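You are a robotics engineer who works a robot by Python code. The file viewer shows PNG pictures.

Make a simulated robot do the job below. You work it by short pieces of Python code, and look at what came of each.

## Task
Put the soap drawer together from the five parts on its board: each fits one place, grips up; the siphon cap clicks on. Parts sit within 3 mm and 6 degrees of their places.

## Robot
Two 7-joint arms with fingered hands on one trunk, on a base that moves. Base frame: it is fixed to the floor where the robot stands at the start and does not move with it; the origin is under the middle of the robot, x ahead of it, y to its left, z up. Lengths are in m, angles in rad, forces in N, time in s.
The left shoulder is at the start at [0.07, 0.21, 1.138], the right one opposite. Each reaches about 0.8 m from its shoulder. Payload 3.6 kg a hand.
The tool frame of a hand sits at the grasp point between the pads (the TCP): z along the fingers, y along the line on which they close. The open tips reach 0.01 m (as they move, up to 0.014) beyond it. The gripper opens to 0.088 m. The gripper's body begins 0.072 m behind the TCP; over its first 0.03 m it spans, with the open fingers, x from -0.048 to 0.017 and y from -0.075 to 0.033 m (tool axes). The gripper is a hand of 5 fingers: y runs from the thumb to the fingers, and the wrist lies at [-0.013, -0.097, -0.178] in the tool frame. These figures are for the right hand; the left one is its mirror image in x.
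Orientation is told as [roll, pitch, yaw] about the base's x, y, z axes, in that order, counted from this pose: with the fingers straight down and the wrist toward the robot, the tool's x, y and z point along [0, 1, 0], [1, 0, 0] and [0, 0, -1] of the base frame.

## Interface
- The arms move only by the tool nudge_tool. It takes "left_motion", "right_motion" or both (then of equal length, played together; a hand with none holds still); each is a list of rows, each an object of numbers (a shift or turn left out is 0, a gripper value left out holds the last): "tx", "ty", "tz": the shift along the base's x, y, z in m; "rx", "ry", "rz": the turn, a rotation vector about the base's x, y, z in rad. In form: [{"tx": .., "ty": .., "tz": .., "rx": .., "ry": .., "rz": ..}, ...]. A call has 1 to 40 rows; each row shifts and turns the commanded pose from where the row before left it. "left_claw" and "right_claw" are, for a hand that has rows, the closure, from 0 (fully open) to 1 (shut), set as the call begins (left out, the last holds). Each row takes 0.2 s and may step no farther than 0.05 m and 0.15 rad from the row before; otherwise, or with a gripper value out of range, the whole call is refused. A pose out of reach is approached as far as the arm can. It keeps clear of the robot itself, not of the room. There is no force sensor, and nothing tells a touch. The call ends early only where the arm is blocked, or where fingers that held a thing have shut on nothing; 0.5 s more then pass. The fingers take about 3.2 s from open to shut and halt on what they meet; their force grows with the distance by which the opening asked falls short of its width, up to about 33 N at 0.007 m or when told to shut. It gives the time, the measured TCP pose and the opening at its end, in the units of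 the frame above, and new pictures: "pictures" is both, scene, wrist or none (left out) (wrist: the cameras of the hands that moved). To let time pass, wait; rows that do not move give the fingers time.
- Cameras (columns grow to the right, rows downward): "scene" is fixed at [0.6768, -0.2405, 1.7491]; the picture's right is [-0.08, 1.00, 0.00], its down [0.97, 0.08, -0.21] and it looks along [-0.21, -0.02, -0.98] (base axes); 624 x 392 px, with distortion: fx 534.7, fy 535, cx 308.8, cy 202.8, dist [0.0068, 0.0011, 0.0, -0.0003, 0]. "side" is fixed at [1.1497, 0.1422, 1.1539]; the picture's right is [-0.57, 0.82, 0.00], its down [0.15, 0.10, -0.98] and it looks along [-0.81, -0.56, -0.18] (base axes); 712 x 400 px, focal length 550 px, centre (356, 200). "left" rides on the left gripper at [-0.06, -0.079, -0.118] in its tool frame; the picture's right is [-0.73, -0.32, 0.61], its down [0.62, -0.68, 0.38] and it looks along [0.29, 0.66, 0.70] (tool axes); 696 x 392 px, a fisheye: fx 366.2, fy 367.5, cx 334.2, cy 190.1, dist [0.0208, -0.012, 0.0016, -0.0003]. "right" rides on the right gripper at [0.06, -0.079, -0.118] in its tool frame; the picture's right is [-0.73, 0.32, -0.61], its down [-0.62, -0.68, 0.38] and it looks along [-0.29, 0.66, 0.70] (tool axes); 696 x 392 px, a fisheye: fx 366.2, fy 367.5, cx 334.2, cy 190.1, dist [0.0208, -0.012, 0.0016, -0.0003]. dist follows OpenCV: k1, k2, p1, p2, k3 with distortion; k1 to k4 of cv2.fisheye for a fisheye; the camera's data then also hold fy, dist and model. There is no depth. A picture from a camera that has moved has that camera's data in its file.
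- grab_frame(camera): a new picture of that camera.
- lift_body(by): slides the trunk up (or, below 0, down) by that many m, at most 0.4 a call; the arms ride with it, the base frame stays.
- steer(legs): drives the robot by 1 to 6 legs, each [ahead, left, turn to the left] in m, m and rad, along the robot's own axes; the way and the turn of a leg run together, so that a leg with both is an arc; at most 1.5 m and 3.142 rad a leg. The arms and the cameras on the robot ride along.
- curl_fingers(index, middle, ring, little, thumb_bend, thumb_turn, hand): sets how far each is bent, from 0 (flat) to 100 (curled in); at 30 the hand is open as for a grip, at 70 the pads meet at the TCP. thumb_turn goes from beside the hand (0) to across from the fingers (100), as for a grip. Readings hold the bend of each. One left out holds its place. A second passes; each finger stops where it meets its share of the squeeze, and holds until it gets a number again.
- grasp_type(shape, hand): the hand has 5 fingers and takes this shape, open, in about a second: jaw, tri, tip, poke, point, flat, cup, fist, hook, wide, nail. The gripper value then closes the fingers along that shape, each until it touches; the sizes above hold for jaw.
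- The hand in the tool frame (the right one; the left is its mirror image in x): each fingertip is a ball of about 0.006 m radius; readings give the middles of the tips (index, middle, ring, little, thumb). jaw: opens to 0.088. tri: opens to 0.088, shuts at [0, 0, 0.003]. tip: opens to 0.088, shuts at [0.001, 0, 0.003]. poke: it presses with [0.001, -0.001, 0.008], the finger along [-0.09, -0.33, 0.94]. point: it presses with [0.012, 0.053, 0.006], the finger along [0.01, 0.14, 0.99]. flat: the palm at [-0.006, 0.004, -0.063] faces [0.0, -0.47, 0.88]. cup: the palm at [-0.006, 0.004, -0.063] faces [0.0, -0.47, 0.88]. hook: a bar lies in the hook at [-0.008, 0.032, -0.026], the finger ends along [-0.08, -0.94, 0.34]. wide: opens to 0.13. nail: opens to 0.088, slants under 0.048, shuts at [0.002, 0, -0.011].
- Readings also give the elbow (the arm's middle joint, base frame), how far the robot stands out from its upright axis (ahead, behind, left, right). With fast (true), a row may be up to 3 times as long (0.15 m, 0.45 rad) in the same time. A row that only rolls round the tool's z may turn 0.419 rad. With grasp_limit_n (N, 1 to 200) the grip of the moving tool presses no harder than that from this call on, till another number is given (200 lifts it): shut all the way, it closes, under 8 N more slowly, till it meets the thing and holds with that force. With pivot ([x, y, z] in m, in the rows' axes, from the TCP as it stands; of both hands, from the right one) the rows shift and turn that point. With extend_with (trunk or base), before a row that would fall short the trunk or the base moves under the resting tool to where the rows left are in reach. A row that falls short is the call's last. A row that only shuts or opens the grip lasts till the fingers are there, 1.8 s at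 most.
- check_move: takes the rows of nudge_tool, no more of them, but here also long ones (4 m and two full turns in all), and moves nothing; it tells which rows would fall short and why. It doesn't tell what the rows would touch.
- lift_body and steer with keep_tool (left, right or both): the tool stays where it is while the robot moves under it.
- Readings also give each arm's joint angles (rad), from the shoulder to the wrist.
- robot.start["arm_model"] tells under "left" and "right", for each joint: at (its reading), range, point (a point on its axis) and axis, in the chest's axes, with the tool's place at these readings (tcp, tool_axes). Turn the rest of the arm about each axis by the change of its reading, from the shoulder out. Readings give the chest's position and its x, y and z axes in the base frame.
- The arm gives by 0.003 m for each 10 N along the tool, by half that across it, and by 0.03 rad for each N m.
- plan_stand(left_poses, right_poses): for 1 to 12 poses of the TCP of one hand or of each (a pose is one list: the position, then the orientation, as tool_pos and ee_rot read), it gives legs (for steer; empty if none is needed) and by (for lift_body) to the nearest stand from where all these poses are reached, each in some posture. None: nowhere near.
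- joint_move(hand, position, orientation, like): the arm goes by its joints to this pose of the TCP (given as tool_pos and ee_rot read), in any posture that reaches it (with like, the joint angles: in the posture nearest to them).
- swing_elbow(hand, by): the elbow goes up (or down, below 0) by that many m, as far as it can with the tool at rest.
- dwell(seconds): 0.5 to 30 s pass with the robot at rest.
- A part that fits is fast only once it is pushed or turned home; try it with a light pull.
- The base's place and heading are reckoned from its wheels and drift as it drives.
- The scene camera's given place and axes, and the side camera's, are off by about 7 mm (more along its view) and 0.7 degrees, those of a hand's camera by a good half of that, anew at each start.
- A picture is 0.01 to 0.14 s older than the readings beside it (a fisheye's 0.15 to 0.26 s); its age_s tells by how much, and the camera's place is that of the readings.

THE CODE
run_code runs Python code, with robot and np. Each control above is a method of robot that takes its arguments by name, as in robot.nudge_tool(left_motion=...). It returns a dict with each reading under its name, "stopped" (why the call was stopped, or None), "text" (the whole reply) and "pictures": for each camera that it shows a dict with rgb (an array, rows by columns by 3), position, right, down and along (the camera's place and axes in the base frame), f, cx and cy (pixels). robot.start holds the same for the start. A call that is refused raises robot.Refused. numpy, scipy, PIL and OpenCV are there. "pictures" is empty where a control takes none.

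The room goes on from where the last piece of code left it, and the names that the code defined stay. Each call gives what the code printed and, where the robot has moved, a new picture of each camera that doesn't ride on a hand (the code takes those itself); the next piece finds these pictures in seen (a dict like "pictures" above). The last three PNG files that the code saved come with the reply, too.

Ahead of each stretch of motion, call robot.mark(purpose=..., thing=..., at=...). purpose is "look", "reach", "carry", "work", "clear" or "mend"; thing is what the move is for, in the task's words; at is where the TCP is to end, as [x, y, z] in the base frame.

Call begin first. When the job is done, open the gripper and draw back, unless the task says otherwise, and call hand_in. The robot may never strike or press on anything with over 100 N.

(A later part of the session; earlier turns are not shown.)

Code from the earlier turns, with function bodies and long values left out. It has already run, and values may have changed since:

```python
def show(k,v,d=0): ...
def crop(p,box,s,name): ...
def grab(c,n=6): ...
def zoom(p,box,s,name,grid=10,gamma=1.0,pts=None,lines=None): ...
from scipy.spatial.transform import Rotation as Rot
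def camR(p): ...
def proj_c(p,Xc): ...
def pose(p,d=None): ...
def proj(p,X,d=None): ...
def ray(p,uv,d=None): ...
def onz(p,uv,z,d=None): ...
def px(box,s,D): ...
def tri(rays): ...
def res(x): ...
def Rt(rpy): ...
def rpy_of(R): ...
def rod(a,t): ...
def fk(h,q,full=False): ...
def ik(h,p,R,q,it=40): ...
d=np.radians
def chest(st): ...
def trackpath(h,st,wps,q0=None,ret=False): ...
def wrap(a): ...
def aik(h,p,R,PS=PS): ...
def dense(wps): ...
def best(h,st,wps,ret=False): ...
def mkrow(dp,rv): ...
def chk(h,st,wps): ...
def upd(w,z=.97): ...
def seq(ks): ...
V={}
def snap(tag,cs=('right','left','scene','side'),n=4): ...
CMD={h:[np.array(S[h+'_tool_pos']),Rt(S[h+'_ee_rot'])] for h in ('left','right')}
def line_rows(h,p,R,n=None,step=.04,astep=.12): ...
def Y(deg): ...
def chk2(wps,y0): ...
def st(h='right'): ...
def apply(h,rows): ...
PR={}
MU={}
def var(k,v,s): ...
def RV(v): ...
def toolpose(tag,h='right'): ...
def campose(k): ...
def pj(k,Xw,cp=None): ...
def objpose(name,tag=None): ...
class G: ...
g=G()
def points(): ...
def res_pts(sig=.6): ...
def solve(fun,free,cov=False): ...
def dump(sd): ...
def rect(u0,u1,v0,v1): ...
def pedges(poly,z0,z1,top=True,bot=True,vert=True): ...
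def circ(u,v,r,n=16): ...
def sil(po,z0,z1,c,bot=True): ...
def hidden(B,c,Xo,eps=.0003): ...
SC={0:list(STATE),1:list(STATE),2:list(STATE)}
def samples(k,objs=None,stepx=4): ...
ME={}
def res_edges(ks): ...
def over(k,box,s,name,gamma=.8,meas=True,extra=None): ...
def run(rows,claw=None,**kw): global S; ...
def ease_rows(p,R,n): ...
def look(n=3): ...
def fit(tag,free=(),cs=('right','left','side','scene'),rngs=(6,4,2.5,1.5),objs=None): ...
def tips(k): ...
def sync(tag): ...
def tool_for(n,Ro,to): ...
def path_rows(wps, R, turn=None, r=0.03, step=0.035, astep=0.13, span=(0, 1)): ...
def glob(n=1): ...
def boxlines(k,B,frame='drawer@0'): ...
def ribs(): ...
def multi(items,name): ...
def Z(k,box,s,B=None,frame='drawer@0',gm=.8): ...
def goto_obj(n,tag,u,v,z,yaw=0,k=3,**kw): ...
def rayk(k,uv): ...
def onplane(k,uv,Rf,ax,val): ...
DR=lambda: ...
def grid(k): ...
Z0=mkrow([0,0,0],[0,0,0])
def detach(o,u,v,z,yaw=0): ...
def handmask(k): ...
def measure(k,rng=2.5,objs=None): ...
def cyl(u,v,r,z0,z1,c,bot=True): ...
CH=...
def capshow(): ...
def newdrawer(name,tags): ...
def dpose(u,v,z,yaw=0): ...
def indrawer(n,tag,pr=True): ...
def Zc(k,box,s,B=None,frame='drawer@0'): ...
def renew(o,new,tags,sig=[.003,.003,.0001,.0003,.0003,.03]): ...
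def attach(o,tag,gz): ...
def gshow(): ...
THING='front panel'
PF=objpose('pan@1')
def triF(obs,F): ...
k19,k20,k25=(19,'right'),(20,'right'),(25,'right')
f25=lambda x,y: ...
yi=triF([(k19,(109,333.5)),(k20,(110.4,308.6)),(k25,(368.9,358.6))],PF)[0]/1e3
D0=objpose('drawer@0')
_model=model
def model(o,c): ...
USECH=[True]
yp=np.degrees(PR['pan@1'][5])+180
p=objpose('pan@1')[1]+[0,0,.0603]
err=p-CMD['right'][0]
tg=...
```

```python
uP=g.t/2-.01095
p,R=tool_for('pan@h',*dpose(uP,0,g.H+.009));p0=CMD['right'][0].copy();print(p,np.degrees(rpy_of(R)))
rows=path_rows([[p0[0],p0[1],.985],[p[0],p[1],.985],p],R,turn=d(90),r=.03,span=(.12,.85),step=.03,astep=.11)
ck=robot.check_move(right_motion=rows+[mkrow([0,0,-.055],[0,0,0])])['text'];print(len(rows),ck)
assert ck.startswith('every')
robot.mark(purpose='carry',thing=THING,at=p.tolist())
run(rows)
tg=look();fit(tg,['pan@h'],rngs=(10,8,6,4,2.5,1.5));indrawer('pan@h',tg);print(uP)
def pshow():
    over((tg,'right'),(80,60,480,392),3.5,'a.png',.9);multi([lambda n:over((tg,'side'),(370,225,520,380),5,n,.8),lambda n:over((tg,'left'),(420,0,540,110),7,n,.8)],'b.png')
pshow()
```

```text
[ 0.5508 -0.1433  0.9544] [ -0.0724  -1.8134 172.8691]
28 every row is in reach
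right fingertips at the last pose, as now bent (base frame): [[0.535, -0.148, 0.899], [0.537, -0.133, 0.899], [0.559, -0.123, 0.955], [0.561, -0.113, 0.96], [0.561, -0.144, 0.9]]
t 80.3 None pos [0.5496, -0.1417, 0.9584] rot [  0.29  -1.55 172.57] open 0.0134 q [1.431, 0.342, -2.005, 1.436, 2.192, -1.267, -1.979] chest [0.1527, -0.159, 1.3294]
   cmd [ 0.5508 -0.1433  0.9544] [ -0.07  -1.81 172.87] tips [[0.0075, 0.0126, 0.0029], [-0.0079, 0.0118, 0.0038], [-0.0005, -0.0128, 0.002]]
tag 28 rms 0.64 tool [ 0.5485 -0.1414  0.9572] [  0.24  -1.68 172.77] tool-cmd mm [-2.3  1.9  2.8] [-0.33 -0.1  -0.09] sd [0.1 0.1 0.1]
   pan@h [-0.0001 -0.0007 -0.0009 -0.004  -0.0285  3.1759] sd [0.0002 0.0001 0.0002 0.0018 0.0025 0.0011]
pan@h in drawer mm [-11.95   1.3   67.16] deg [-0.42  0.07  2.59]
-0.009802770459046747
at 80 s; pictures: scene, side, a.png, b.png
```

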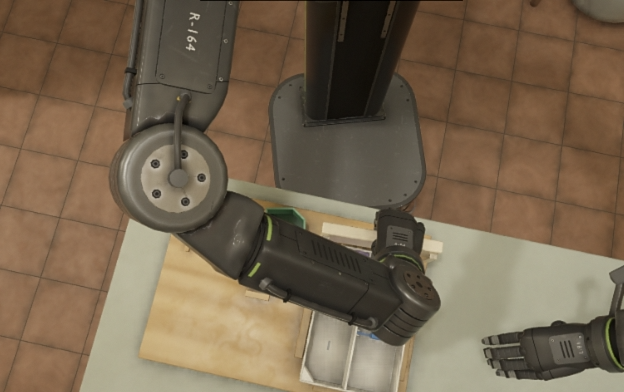

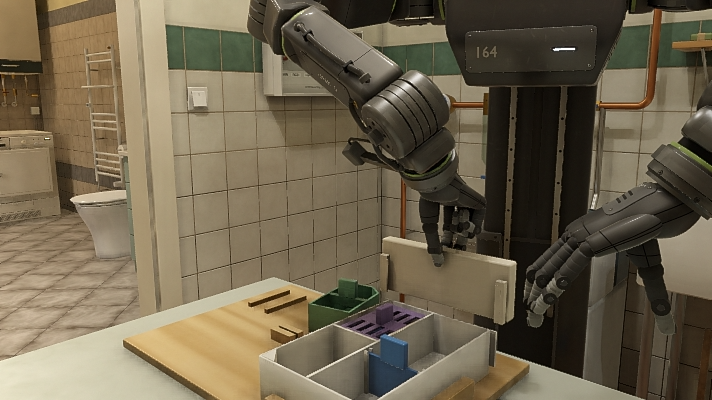

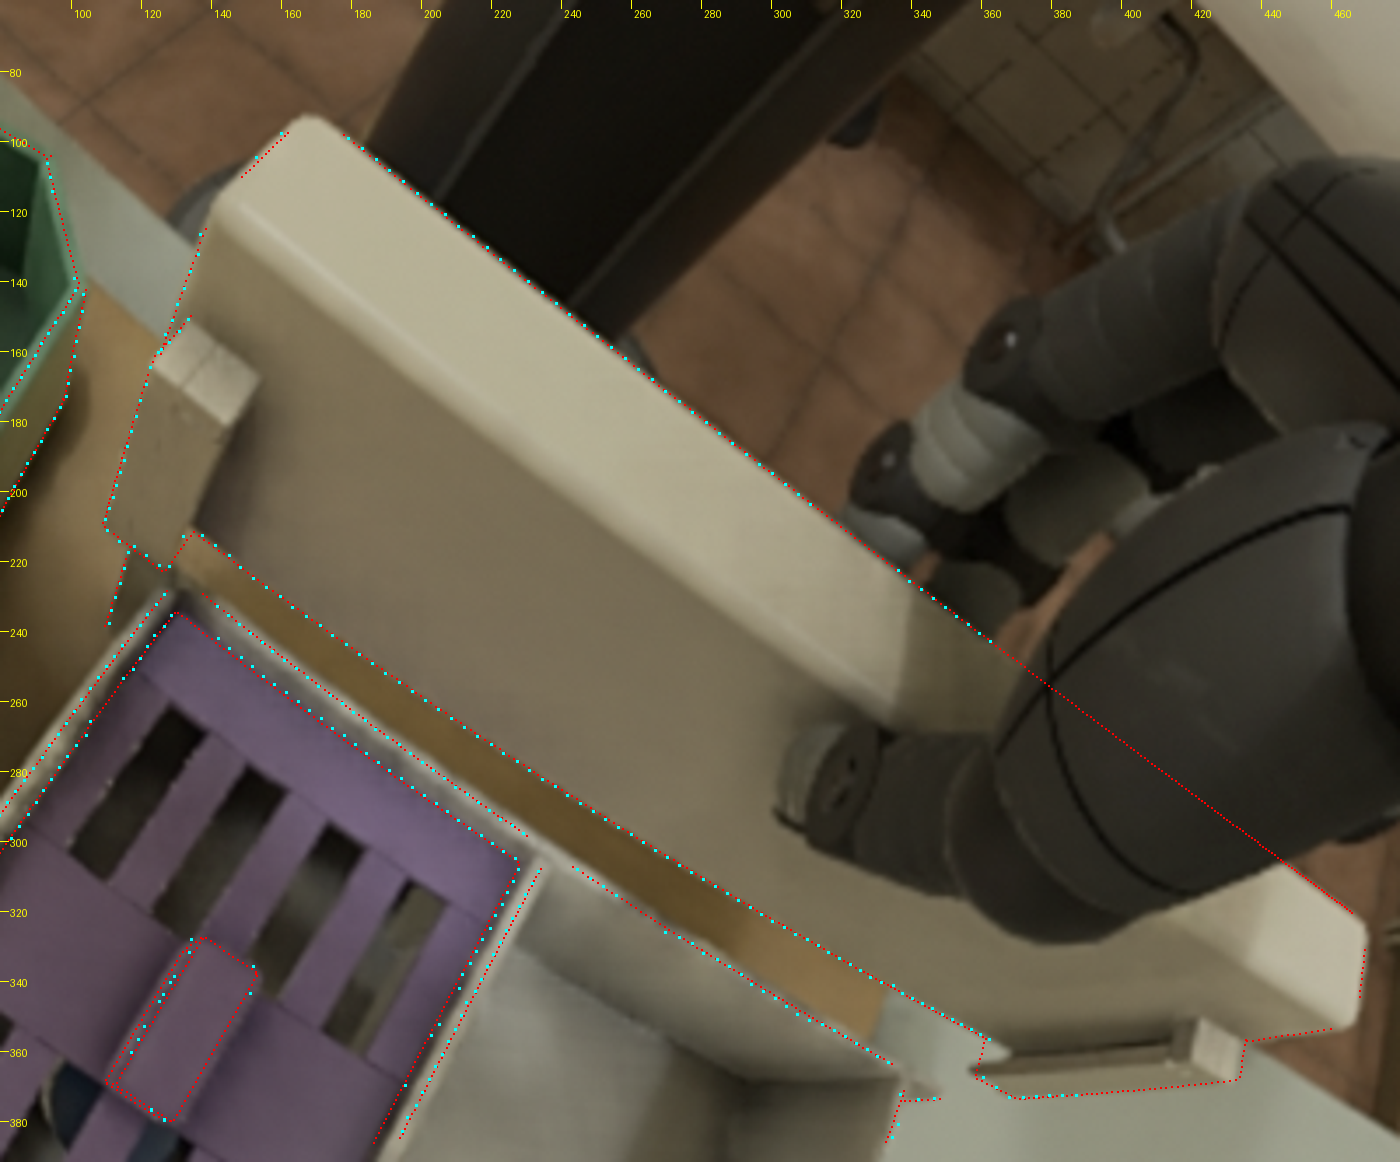

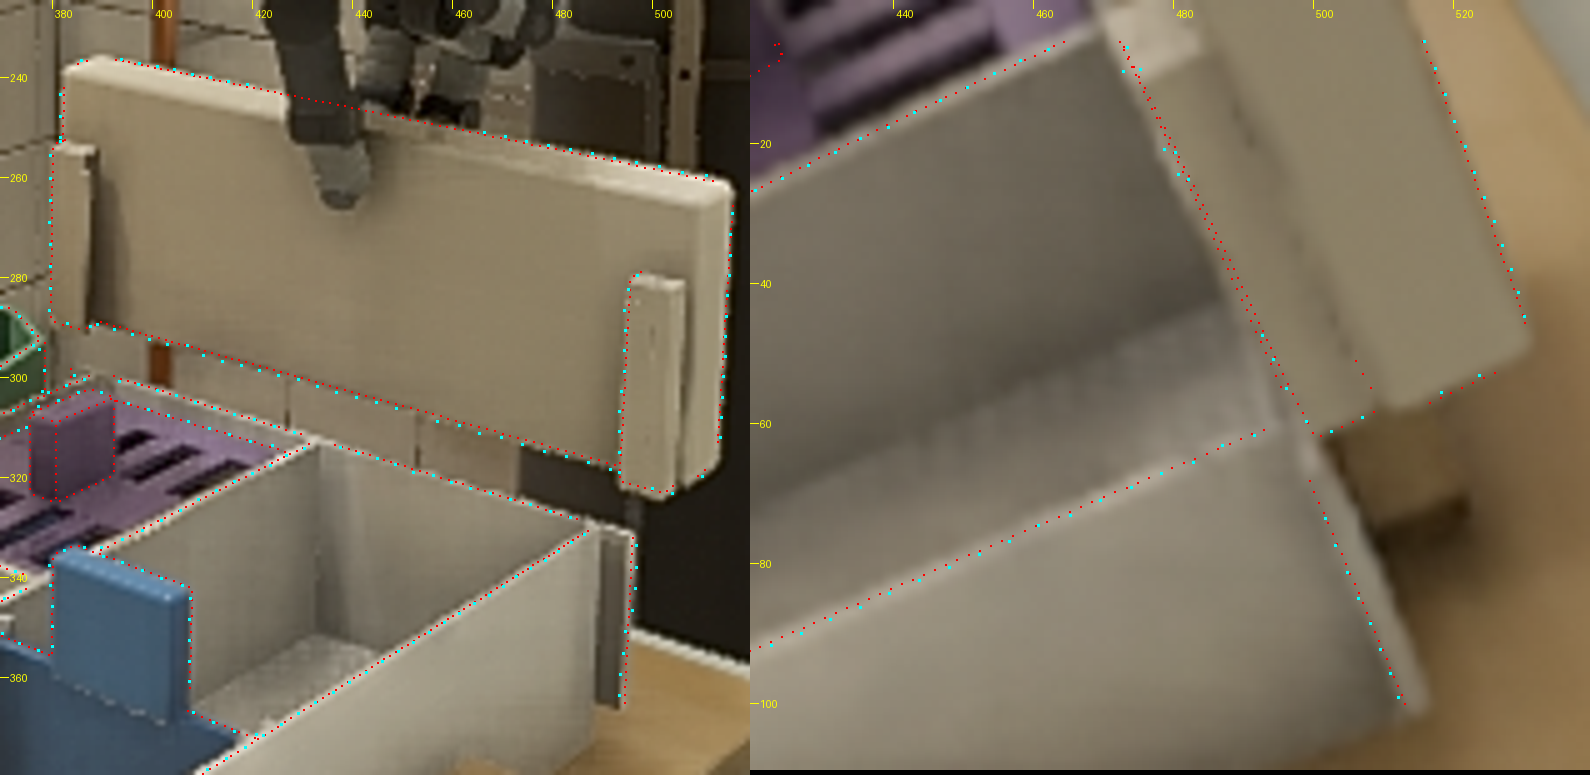

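```python
goto_obj('pan@h',tg,uP-.0003,.0003,g.H+.003,k=5)
tg=look();fit(tg,['pan@h']);indrawer('pan@h',tg);print(uP);pshow()
```

```text
move mm [ 1.6 -1.7 -9.5] [ 0.41 -0.11 -2.59]
t 82.1 None pos [0.5518, -0.1427, 0.9492] rot [ -0.11  -1.38 170.28] open 0.0133 q [1.41, 0.36, -2.004, 1.435, 2.183, -1.236, -1.969] chest [0.1526, -0.1591, 1.3294]
   cmd [ 0.55   -0.1431  0.9476] [ -0.18  -1.62 170.19] tips [[0.0075, 0.0126, 0.0029], [-0.0079, 0.0118, 0.0038], [0.0013, -0.0131, 0.0018]]
tag 29 rms 0.64 tool [ 0.5495 -0.1437  0.9475] [ -0.33  -1.58 170.45] tool-cmd mm [-0.6 -0.6 -0.2] [ 0.14 -0.07  0.26] sd [0.1 0.1 0.1]
   pan@h [-0.0006 -0.0002 -0.0007 -0.0038 -0.0204  3.1347] sd [0.0002 0.0001 0.0002 0.0019 0.0024 0.0011]
pan@h in drawer mm [-10.48  -0.72  57.67] deg [ 0.1   0.43 -2.1 ]
-0.009802770459046747
at 82 s; pictures: scene, side, a.png, b.png
```

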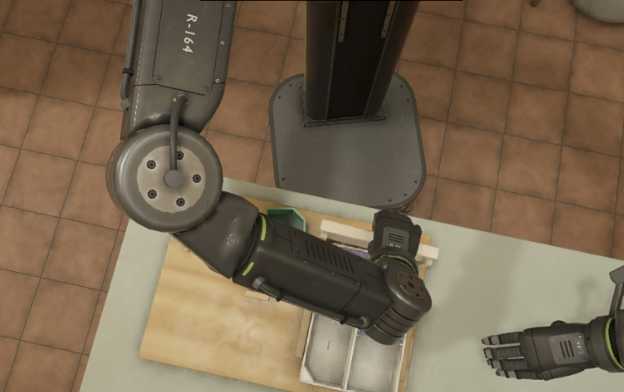

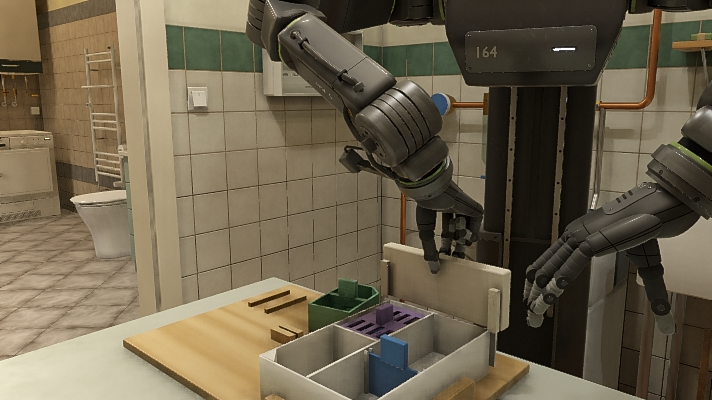

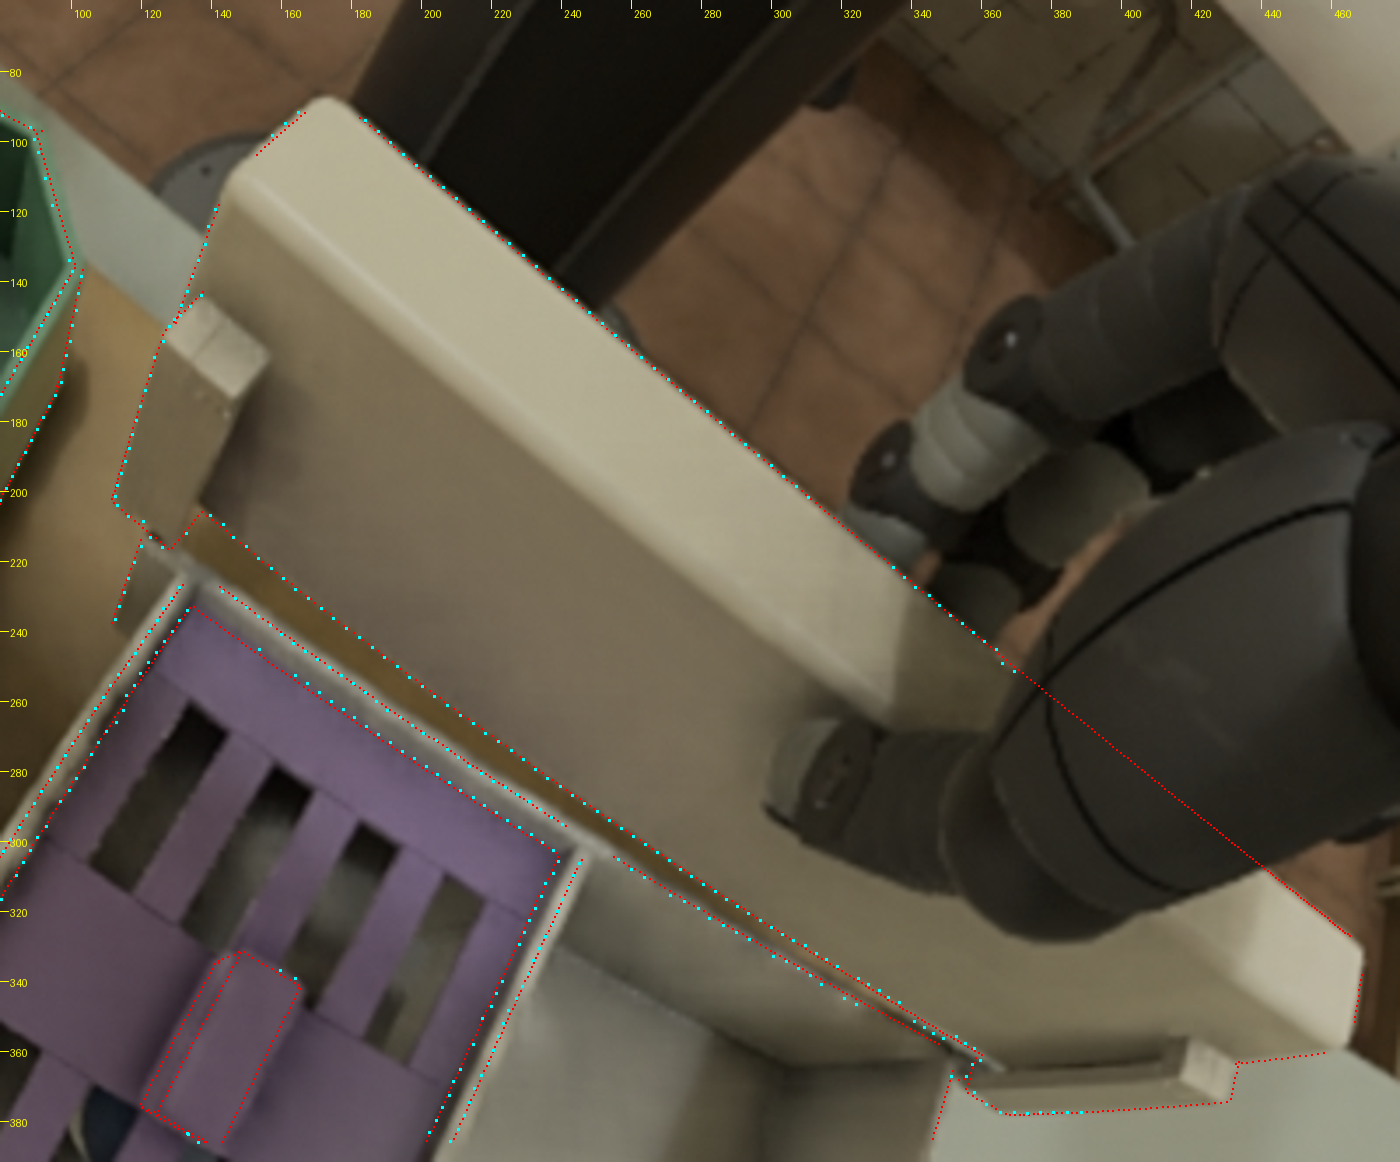

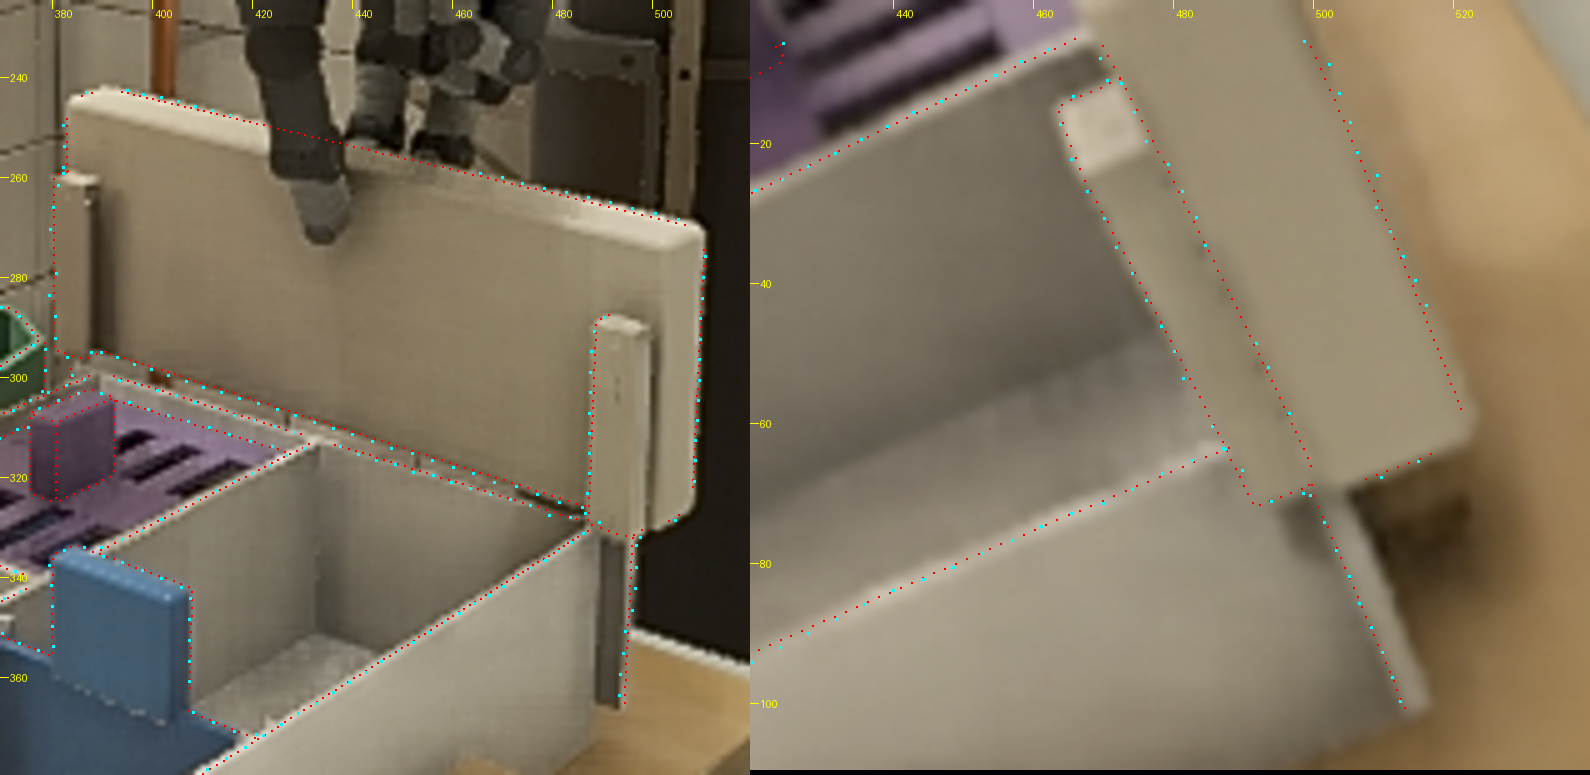

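```python
for i in range(3):
    S=robot.dwell(seconds=.6);print(S['t'],[S['right_fingertips'][i] for i in (0,1,4)],S['right_bend'])
    tg=look(2);fit(tg,['pan@h'],rngs=(8,5,2.5,1.5));indrawer('pan@h',tg)
```

```text
82.7 [[0.0075, 0.0126, 0.0029], [-0.0079, 0.0118, 0.0038], [0.0013, -0.0131, 0.0018]] [64.0, 64.0, 100.0, 100.0, 64.0, 100.0]
tag 30 rms 0.64 tool [ 0.5497 -0.144   0.9473] [ -0.26  -1.58 170.44] tool-cmd mm [-0.3 -0.9 -0.3] [ 0.08 -0.06  0.25] sd [0.1 0.1 0.1]
   pan@h [-0.0007 -0.0003 -0.0007 -0.006  -0.0196  3.1349] sd [0.0002 0.0001 0.0002 0.0019 0.0024 0.0011]
pan@h in drawer mm [-10.21  -1.12  57.54] deg [-0.09  0.47 -2.09]
83.3 [[0.0075, 0.0126, 0.0029], [-0.0079, 0.0118, 0.0038], [0.0004, -0.0127, 0.0016]] [64.0, 64.0, 100.0, 100.0, 64.0, 100.0]
tag 31 rms 0.64 tool [ 0.5497 -0.1441  0.9475] [ -0.33  -1.61 170.43] tool-cmd mm [-0.3 -1.  -0.2] [ 0.15 -0.04  0.24] sd [0.1 0.1 0.1]
   pan@h [-0.0004 -0.0003 -0.0012 -0.0071 -0.014   3.1456] sd [0.0002 0.0001 0.0002 0.0018 0.0024 0.0011]
pan@h in drawer mm [-10.78  -1.09  57.25] deg [-0.07  0.82 -1.49]
83.9 [[0.0075, 0.0126, 0.0029], [-0.0079, 0.0118, 0.0038], [0.0004, -0.0127, 0.0016]] [64.0, 64.0, 100.0, 100.0, 64.0, 100.0]
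tag 32 rms 0.64 tool [ 0.5497 -0.144   0.9474] [ -0.28  -1.58 170.43] tool-cmd mm [-0.3 -0.9 -0.2] [ 0.09 -0.06  0.24] sd [0.1 0.1 0.1]
   pan@h [-0.0005 -0.0004 -0.0011 -0.0074 -0.0128  3.146 ] sd [0.0002 0.0001 0.0002 0.0018 0.0024 0.0011]
pan@h in drawer mm [-10.79  -1.05  57.3 ] deg [-0.14  0.86 -1.47]
at 84 s; pictures: scene, side
```

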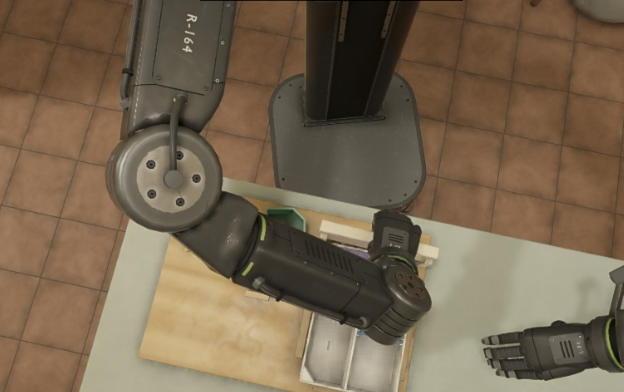

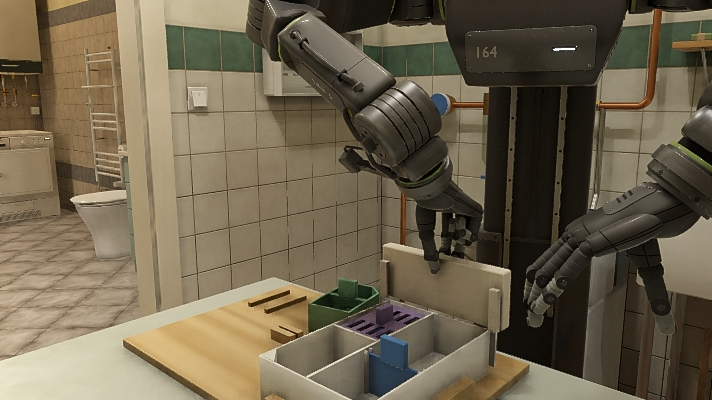

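```python
def ends(tag):
    R,t=objpose(SC[tag][0]);Ro,to=objpose([n for n in SC[tag] if n.startswith('pan')][0],tag)
    o=np.array([R.T@(Ro@[.01095,s*.08,0]+to-t)-[g.t/2,s*.08,g.H] for s in(-1,1)])*1e3;print('channel mouths vs flange tops (mm)',o.round(2).tolist());return o
goto_obj('pan@h',tg,uP-.0002,-.0002,g.H+.0017,k=3)
tg=look();fit(tg,['pan@h']);indrawer('pan@h',tg);o=ends(tg)
if np.abs(o[:,:2]).max()<.8:
    robot.mark(purpose='carry',thing=THING,at=(CMD['right'][0]-[0,0,.007]).tolist())
    run([mkrow([0,0,-z],[0,0,0]) for z in (.0015,.0025,.003)])
    tg=look();fit(tg,['pan@h']);indrawer('pan@h',tg);o=ends(tg)
pshow()
```

```text
move mm [ 0.   0.7 -1. ] [ 0.01 -0.87  1.47]
t 84.9 None pos [0.5521, -0.1448, 0.9473] rot [ -0.29  -0.69 171.66] open 0.0126 q [1.408, 0.353, -2.005, 1.431, 2.168, -1.237, -1.983] chest [0.1528, -0.1589, 1.3293]
   cmd [ 0.5497 -0.1433  0.9465] [ -0.43  -0.72 171.9 ] tips [[0.0075, 0.0126, 0.0029], [-0.0079, 0.0118, 0.0038], [0.0004, -0.0127, 0.0016]]
tag 33 rms 0.67 tool [ 0.5498 -0.1443  0.9448] [ -0.42  -1.   171.48] tool-cmd mm [ 0.1 -1.  -1.7] [ 0.04  0.27 -0.42] sd [0.1 0.1 0.1]
   pan@h [-0.0004 -0.0006 -0.0015  0.0013 -0.0237  3.1443] sd [0.0002 0.0001 0.0002 0.0019 0.0026 0.0012]
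pan@h in drawer mm [-9.55 -0.47 54.18] deg [ 0.5  -0.35 -0.53]
channel mouths vs flange tops (mm) [[-0.48, -0.57, -1.08], [0.98, -0.58, 0.31]]
at 85 s; pictures: scene, side, a.png, b.png
```

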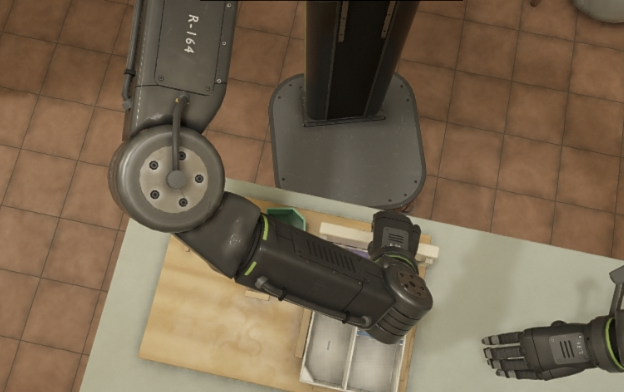

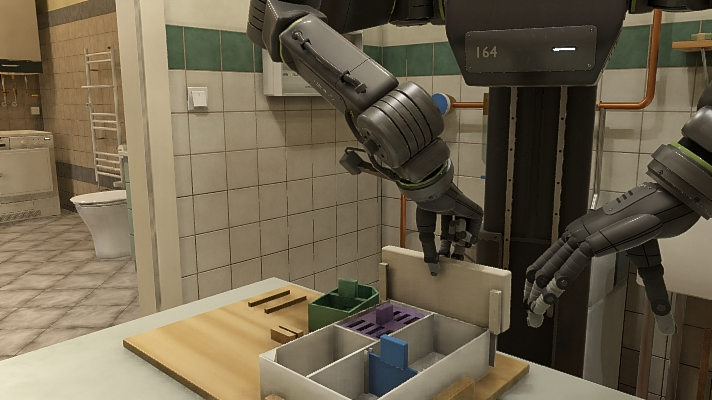

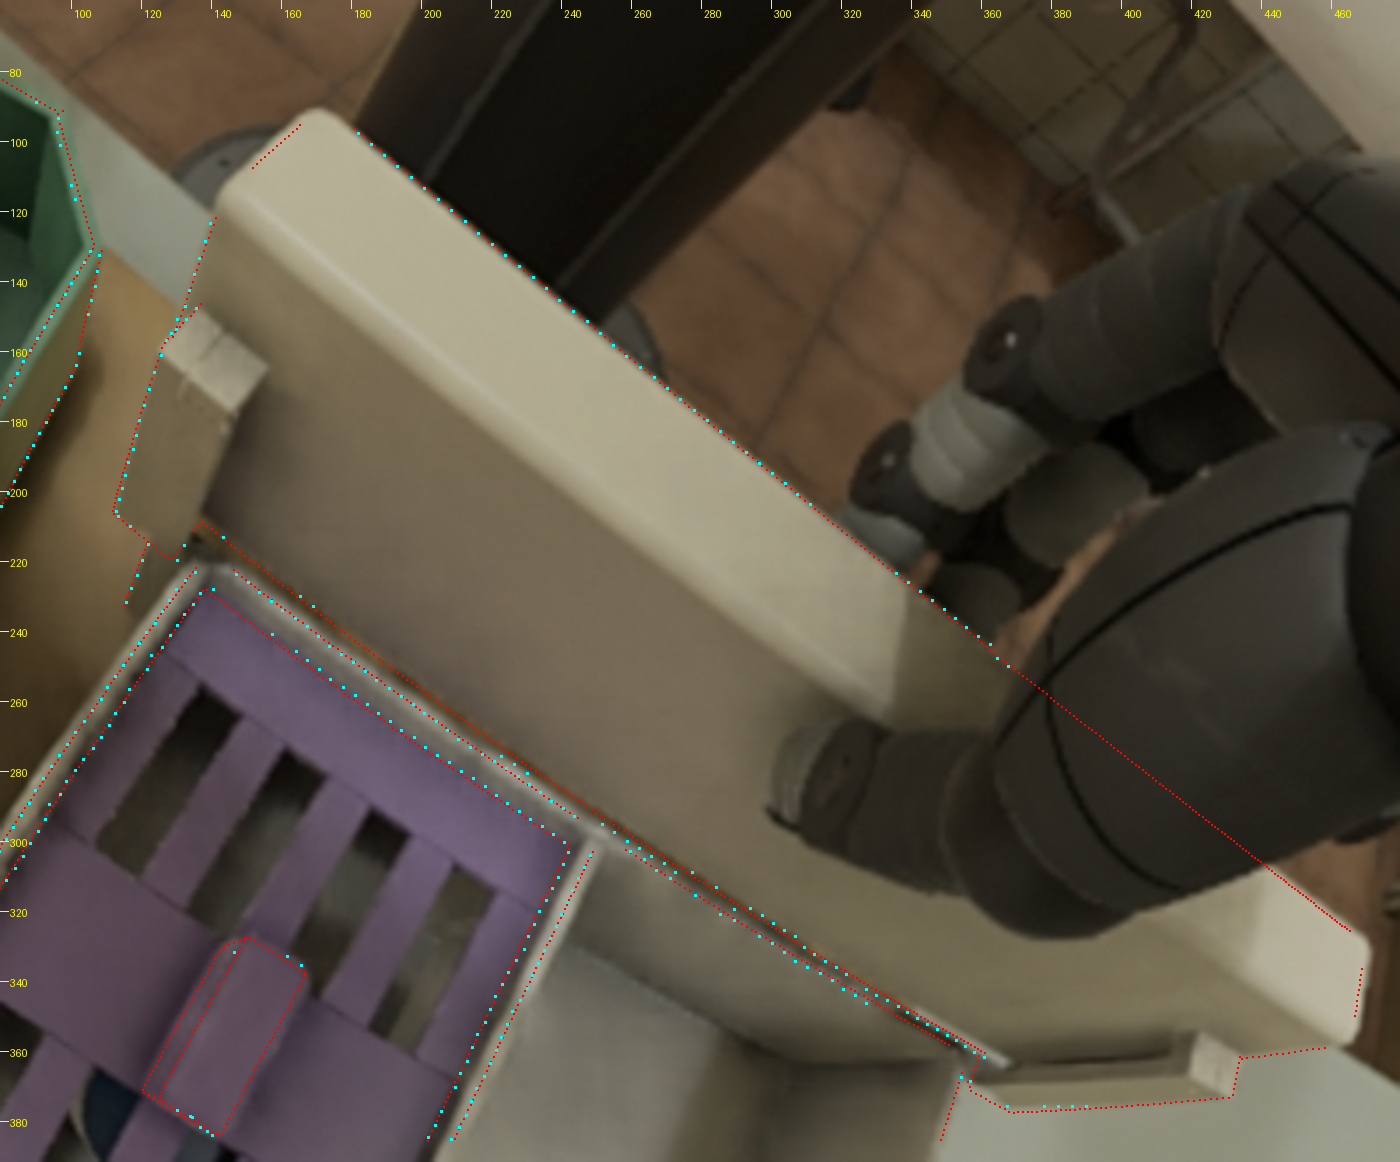

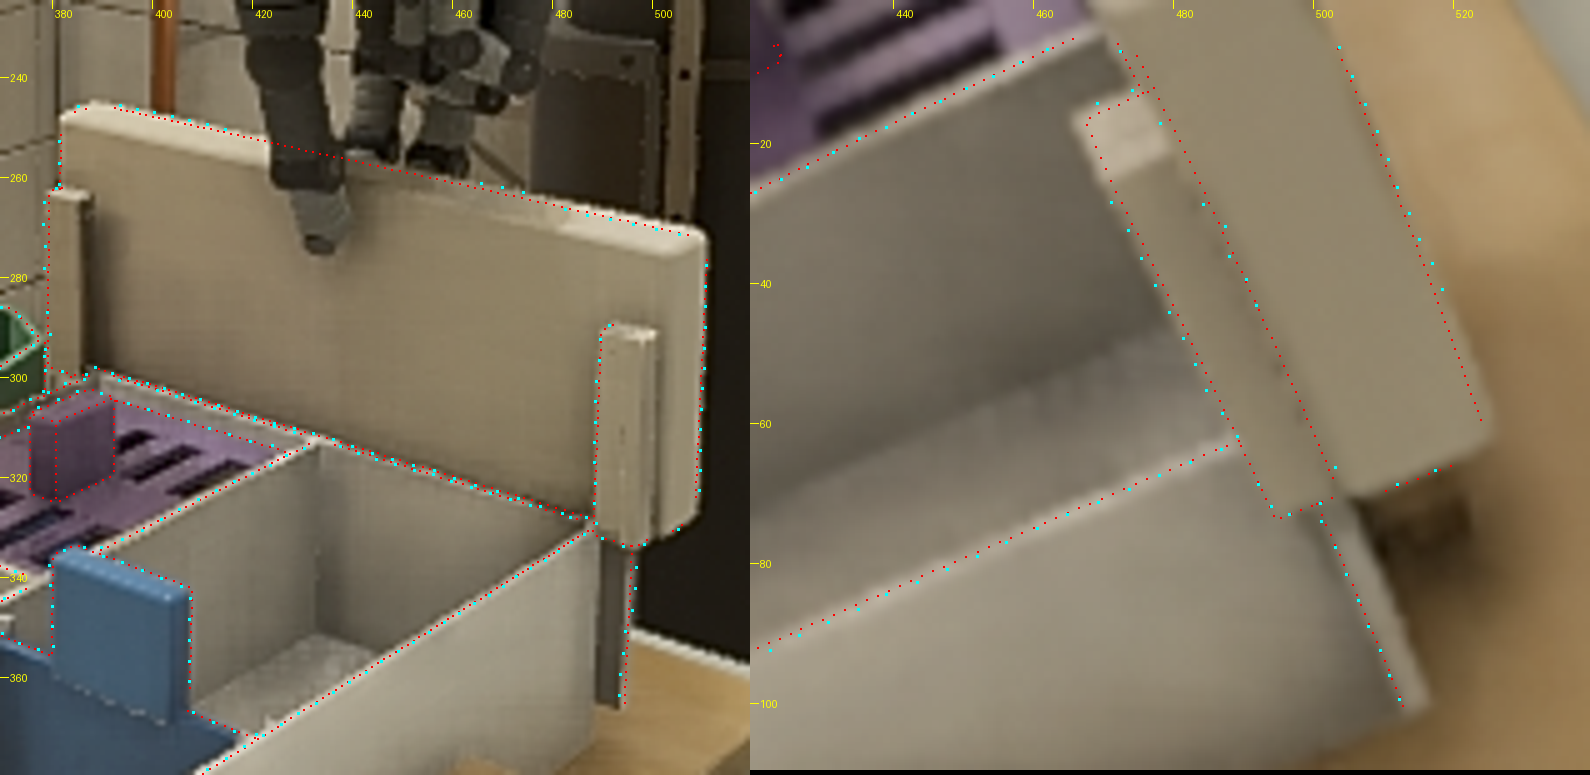

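```python
_meas2=measure
def measure(k,rng=2.5,objs=None):
    _meas2(k,rng,objs)
    for n in list(ME[k]):
        if n in('pan@h','pan@p'):
            m=ME[k][n];E=model('pan',m['c'])[1][m['ei']];ok=~((E[:,2]<.001)&(E[:,5]<.001)&(np.abs(E[:,1]-E[:,4])>.05)&(E[:,0]>0))
            for f in('ei','fr','nr','uv','sg'): m[f]=m[f][ok]
fit(32,['pan@h'],rngs=(3,2,1.5));ends(32)
print(np.abs(V[32,'right']['rgb'][90:130,140:200].astype(int)-V[33,'right']['rgb'][90:130,140:200]).mean())
fit(33,[],rngs=(2,1.5));ends(33)
fit(33,['pan@h'],rngs=(2.5,2,1.5));ends(33);indrawer('pan@h',33)
multi([lambda n:over((33,'right'),(330,335,440,392),8,n,.9),lambda n:over((33,'left'),(450,0,540,110),7,n,.8)],'a.png')
```

```text
tag 32 rms 0.66 tool [ 0.5497 -0.144   0.9475] [ -0.3   -1.57 170.43] tool-cmd mm [-0.4 -0.9 -0.1] [ 0.11 -0.08  0.24] sd [0.1 0.1 0.1]
   pan@h [-0.0009 -0.0004 -0.0005 -0.0079 -0.0014  3.1454] sd [0.0002 0.0001 0.0002 0.0018 0.0029 0.0012]
channel mouths vs flange tops (mm) [[-3.33, -1.26, 3.2], [0.84, -1.32, 2.79]]
9.730694444444444
tag 33 rms 0.70 tool [ 0.5497 -0.1442  0.9445] [ -0.34  -0.94 171.48] tool-cmd mm [-0.  -0.9 -2. ] [-0.06  0.23 -0.42] sd [0.1 0.1 0.1]
channel mouths vs flange tops (mm) [[-1.19, -1.22, 0.24], [0.07, -1.23, -0.08]]
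tag 33 rms 0.66 tool [ 0.5498 -0.1443  0.9448] [ -0.43  -0.97 171.46] tool-cmd mm [ 0.1 -1.  -1.7] [ 0.04  0.25 -0.44] sd [0.1 0.1 0.1]
   pan@h [-0.0011 -0.0007 -0.0003  0.003   0.0033  3.1462] sd [0.0002 0.0001 0.0002 0.0019 0.0031 0.0012]
channel mouths vs flange tops (mm) [[-1.16, -0.31, -0.34], [0.04, -0.32, 1.33]]
pan@h in drawer mm [-10.36  -0.24  55.35] deg [ 0.6   1.18 -0.42]
at 85 s; pictures: a.png
```

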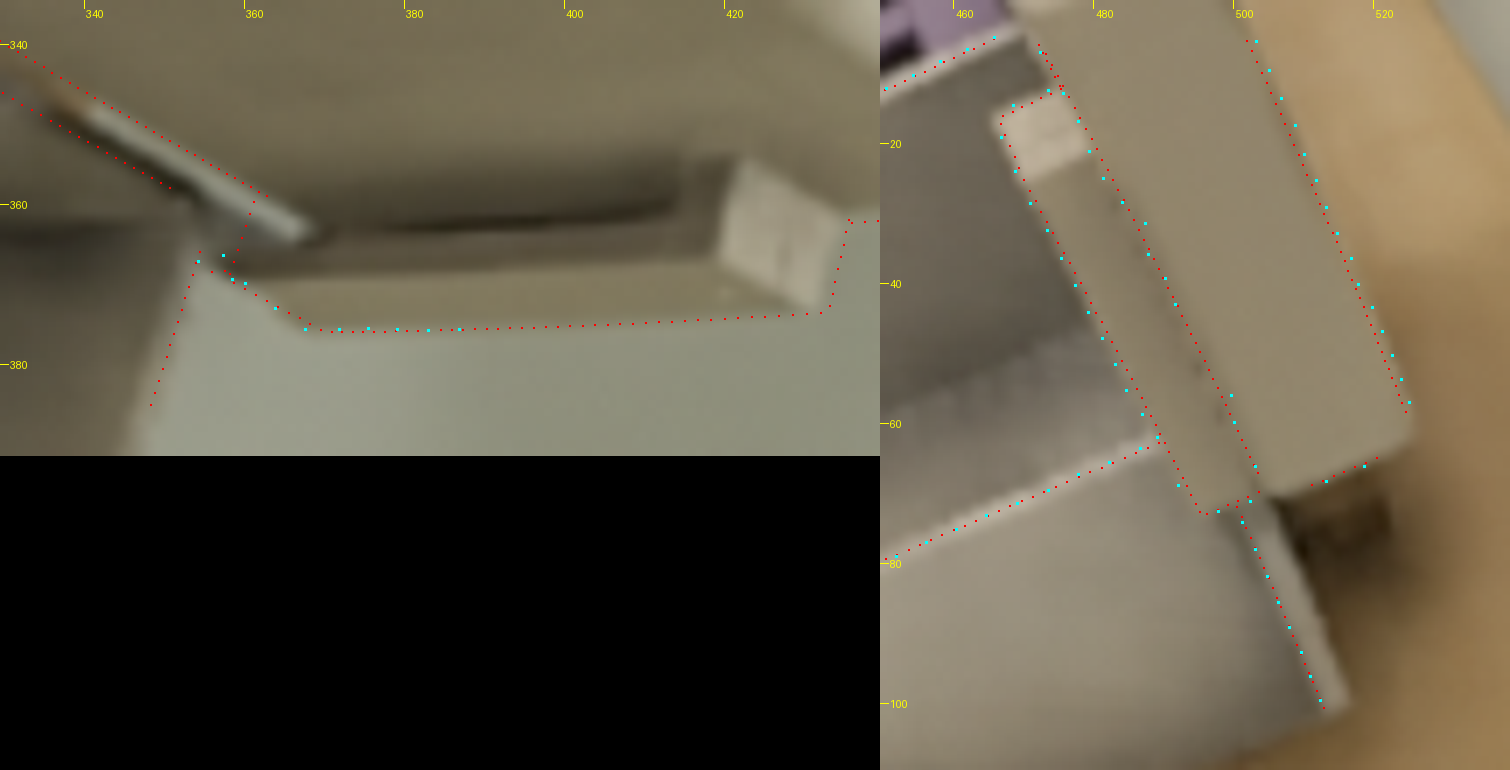

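```python
sync(33)
robot.mark(purpose='carry',thing=THING,at=(CMD['right'][0]-[0,0,.006]).tolist())
run([mkrow([.0002,.0003,0],[0,0,d(.42)]),mkrow([0,0,-.0005],[0,0,0])]+[mkrow([0,0,-z],[0,0,0]) for z in (.0015,.002,.002)])
tg=look();fit(tg,['pan@h'],rngs=(8,6,4,2.5,1.5));indrawer('pan@h',tg);o=ends(tg);pshow()
```

```text
t 86.3 None pos [0.55, -0.144, 0.9401] rot [ -0.29  -0.74 172.17] open 0.0126 q [1.412, 0.339, -2.03, 1.419, 2.183, -1.227, -2.004] chest [0.1519, -0.1588, 1.3269]
   cmd [ 0.55   -0.144   0.9388] [ -0.43  -0.97 171.88] tips [[0.0075, 0.0126, 0.0029], [-0.0079, 0.0118, 0.0038], [0.0004, -0.0127, 0.0016]]
tag 34 rms 0.66 tool [ 0.5498 -0.1442  0.9396] [ -0.44  -0.88 172.39] tool-cmd mm [-0.1 -0.2  0.8] [ 0.   -0.09  0.51] sd [0.1 0.1 0.1]
   pan@h [-0.0007 -0.0004 -0.0008  0.0042  0.0003  3.1424] sd [0.0002 0.0001 0.0002 0.0019 0.0031 0.0013]
pan@h in drawer mm [-10.45  -0.48  49.69] deg [0.68 0.91 0.29]
channel mouths vs flange tops (mm) [[-0.26, -0.42, -6.06], [-1.04, -0.44, -4.17]]
at 86 s; pictures: scene, side, a.png, b.png
```

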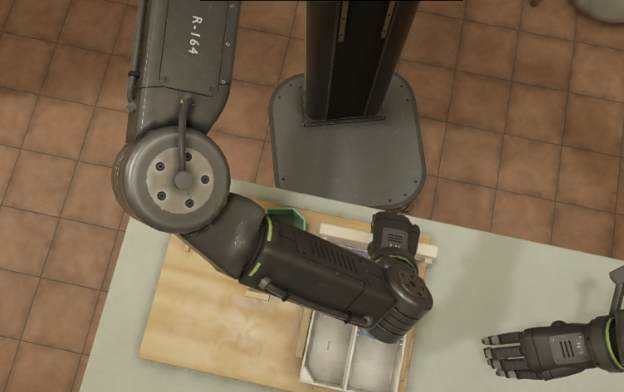

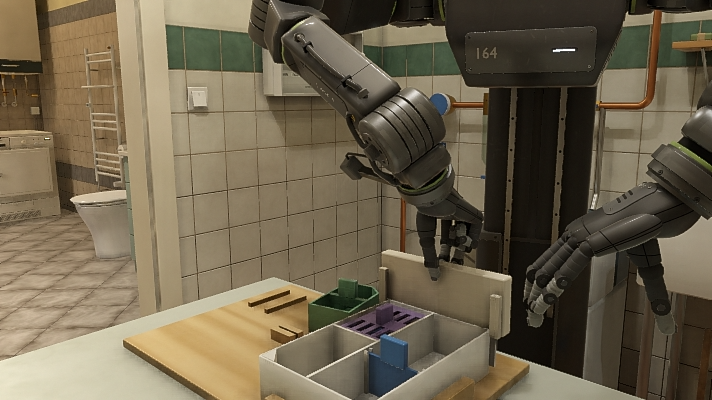

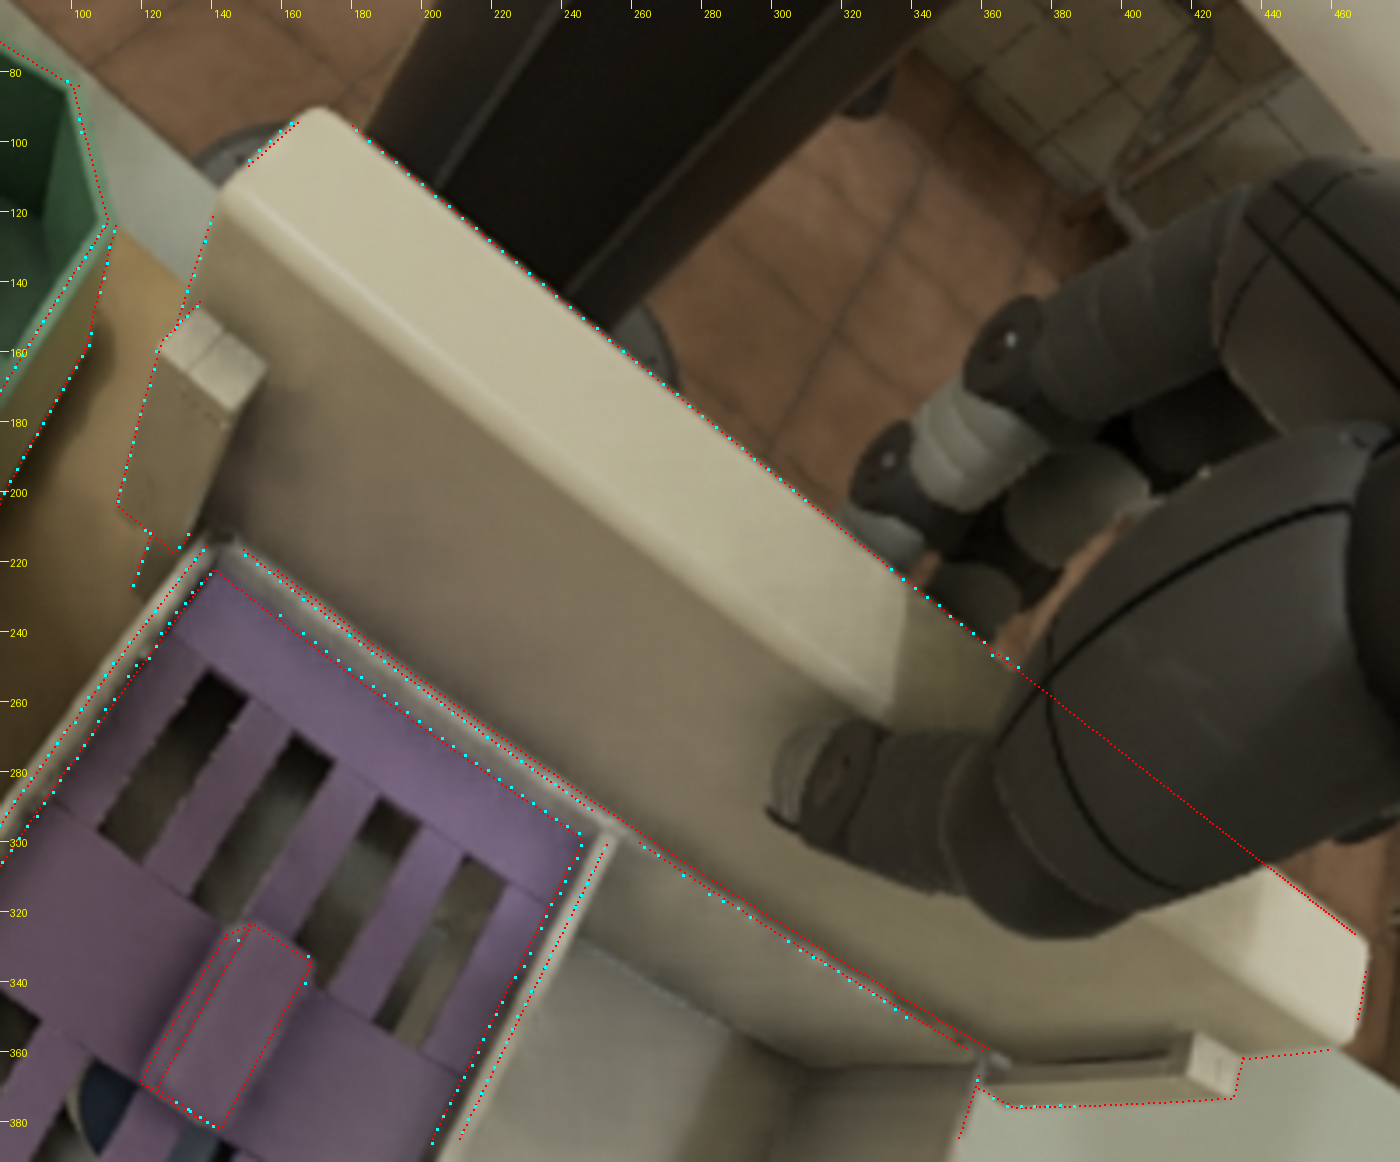

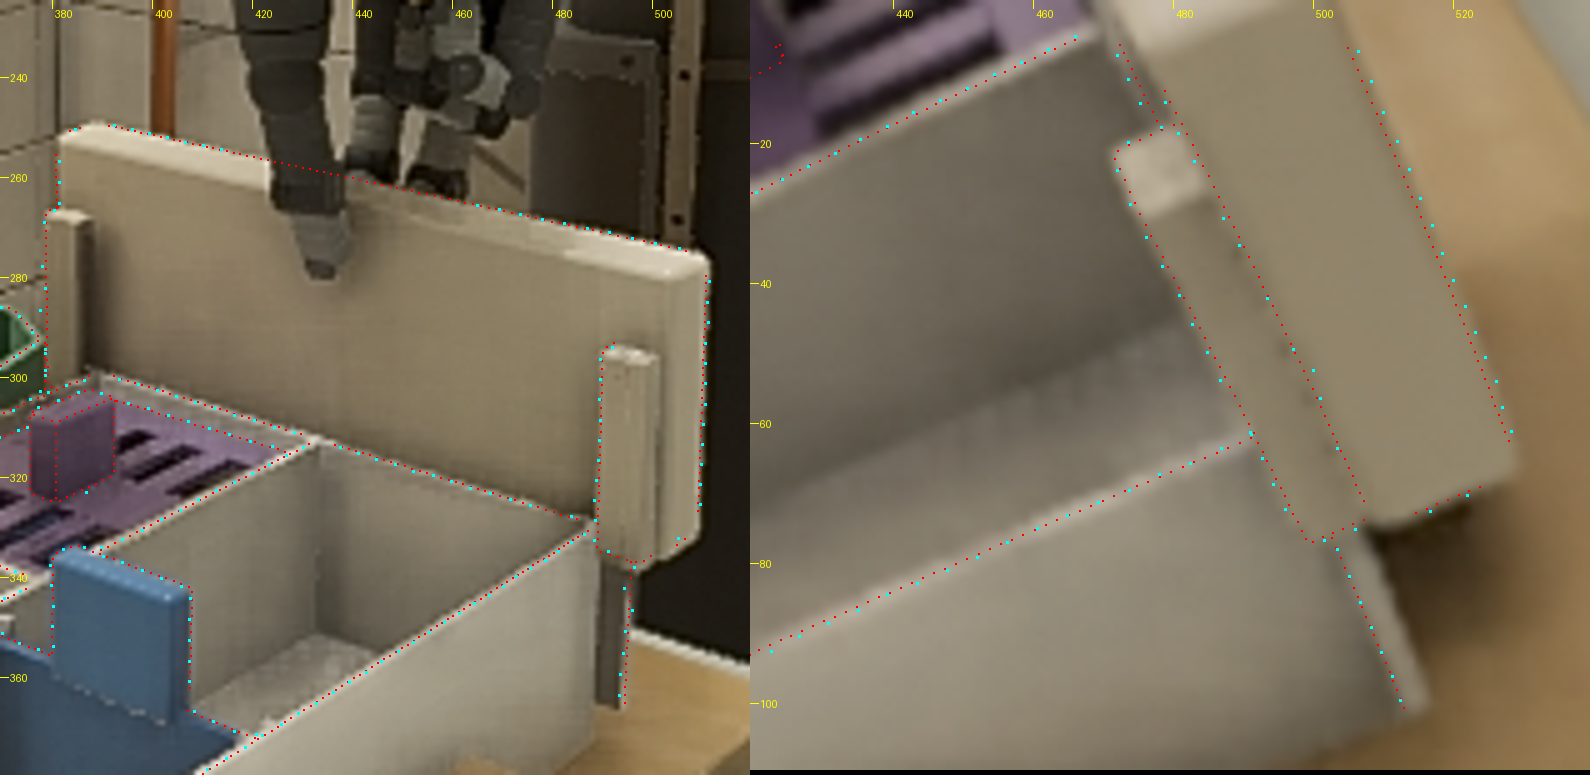

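```python
sync(tg);p,R=tool_for('pan@h',*dpose(uP-.0003,-.0001,.0108))
R=RV(Rot.from_matrix(R@CMD['right'][1].T).as_rotvec()*.6)@CMD['right'][1];print((p-CMD['right'][0])*1e3)
robot.mark(purpose='carry',thing=THING,at=p.tolist())
run(ease_rows(p,R,10))
tg=look();fit(tg,['pan@h','drawer@1'],rngs=(8,6,4,2.5,1.5));indrawer('pan@h',tg);o=ends(tg);pshow()
```

```text
[ -0.4141   1.1356 -38.8887]
t 88.4 None pos [0.5502, -0.1428, 0.9024] rot [ -0.34   0.11 172.06] open 0.0126 q [1.326, 0.3, -2.033, 1.326, 2.136, -1.199, -2.042] chest [0.1516, -0.1589, 1.3269]
   cmd [ 0.5494 -0.1431  0.9007] [ -0.03  -0.33 172.22] tips [[0.0056, 0.0118, 0.0025], [-0.0075, 0.0125, 0.0027], [-0.0016, -0.013, 0.0019]]
tag 35 rms 0.63 tool [ 0.5493 -0.1418  0.9015] [ -0.34  -0.01 172.26] tool-cmd mm [-0.1  1.3  0.7] [ 0.26 -0.36  0.04] sd [0.1 0.  0.1]
   pan@h [-0.0001 -0.0005 -0.0011 -0.0084 -0.0126  3.1386] sd [0.0002 0.0001 0.0002 0.0021 0.0033 0.0016]
   drawer@1 [ 0.5604 -0.1437 -0.0001 -0.0001 -0.0004 -0.1391] sd [0.0001 0.0001 0.0001 0.0003 0.0003 0.0008]
pan@h in drawer mm [-10.41   0.78  11.36] deg [-0.13 -0.69  0.06]
channel mouths vs flange tops (mm) [[-0.53, 0.79, -42.96], [-0.69, 0.79, -43.33]]
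at 88 s; pictures: scene, side, a.png, b.png
```

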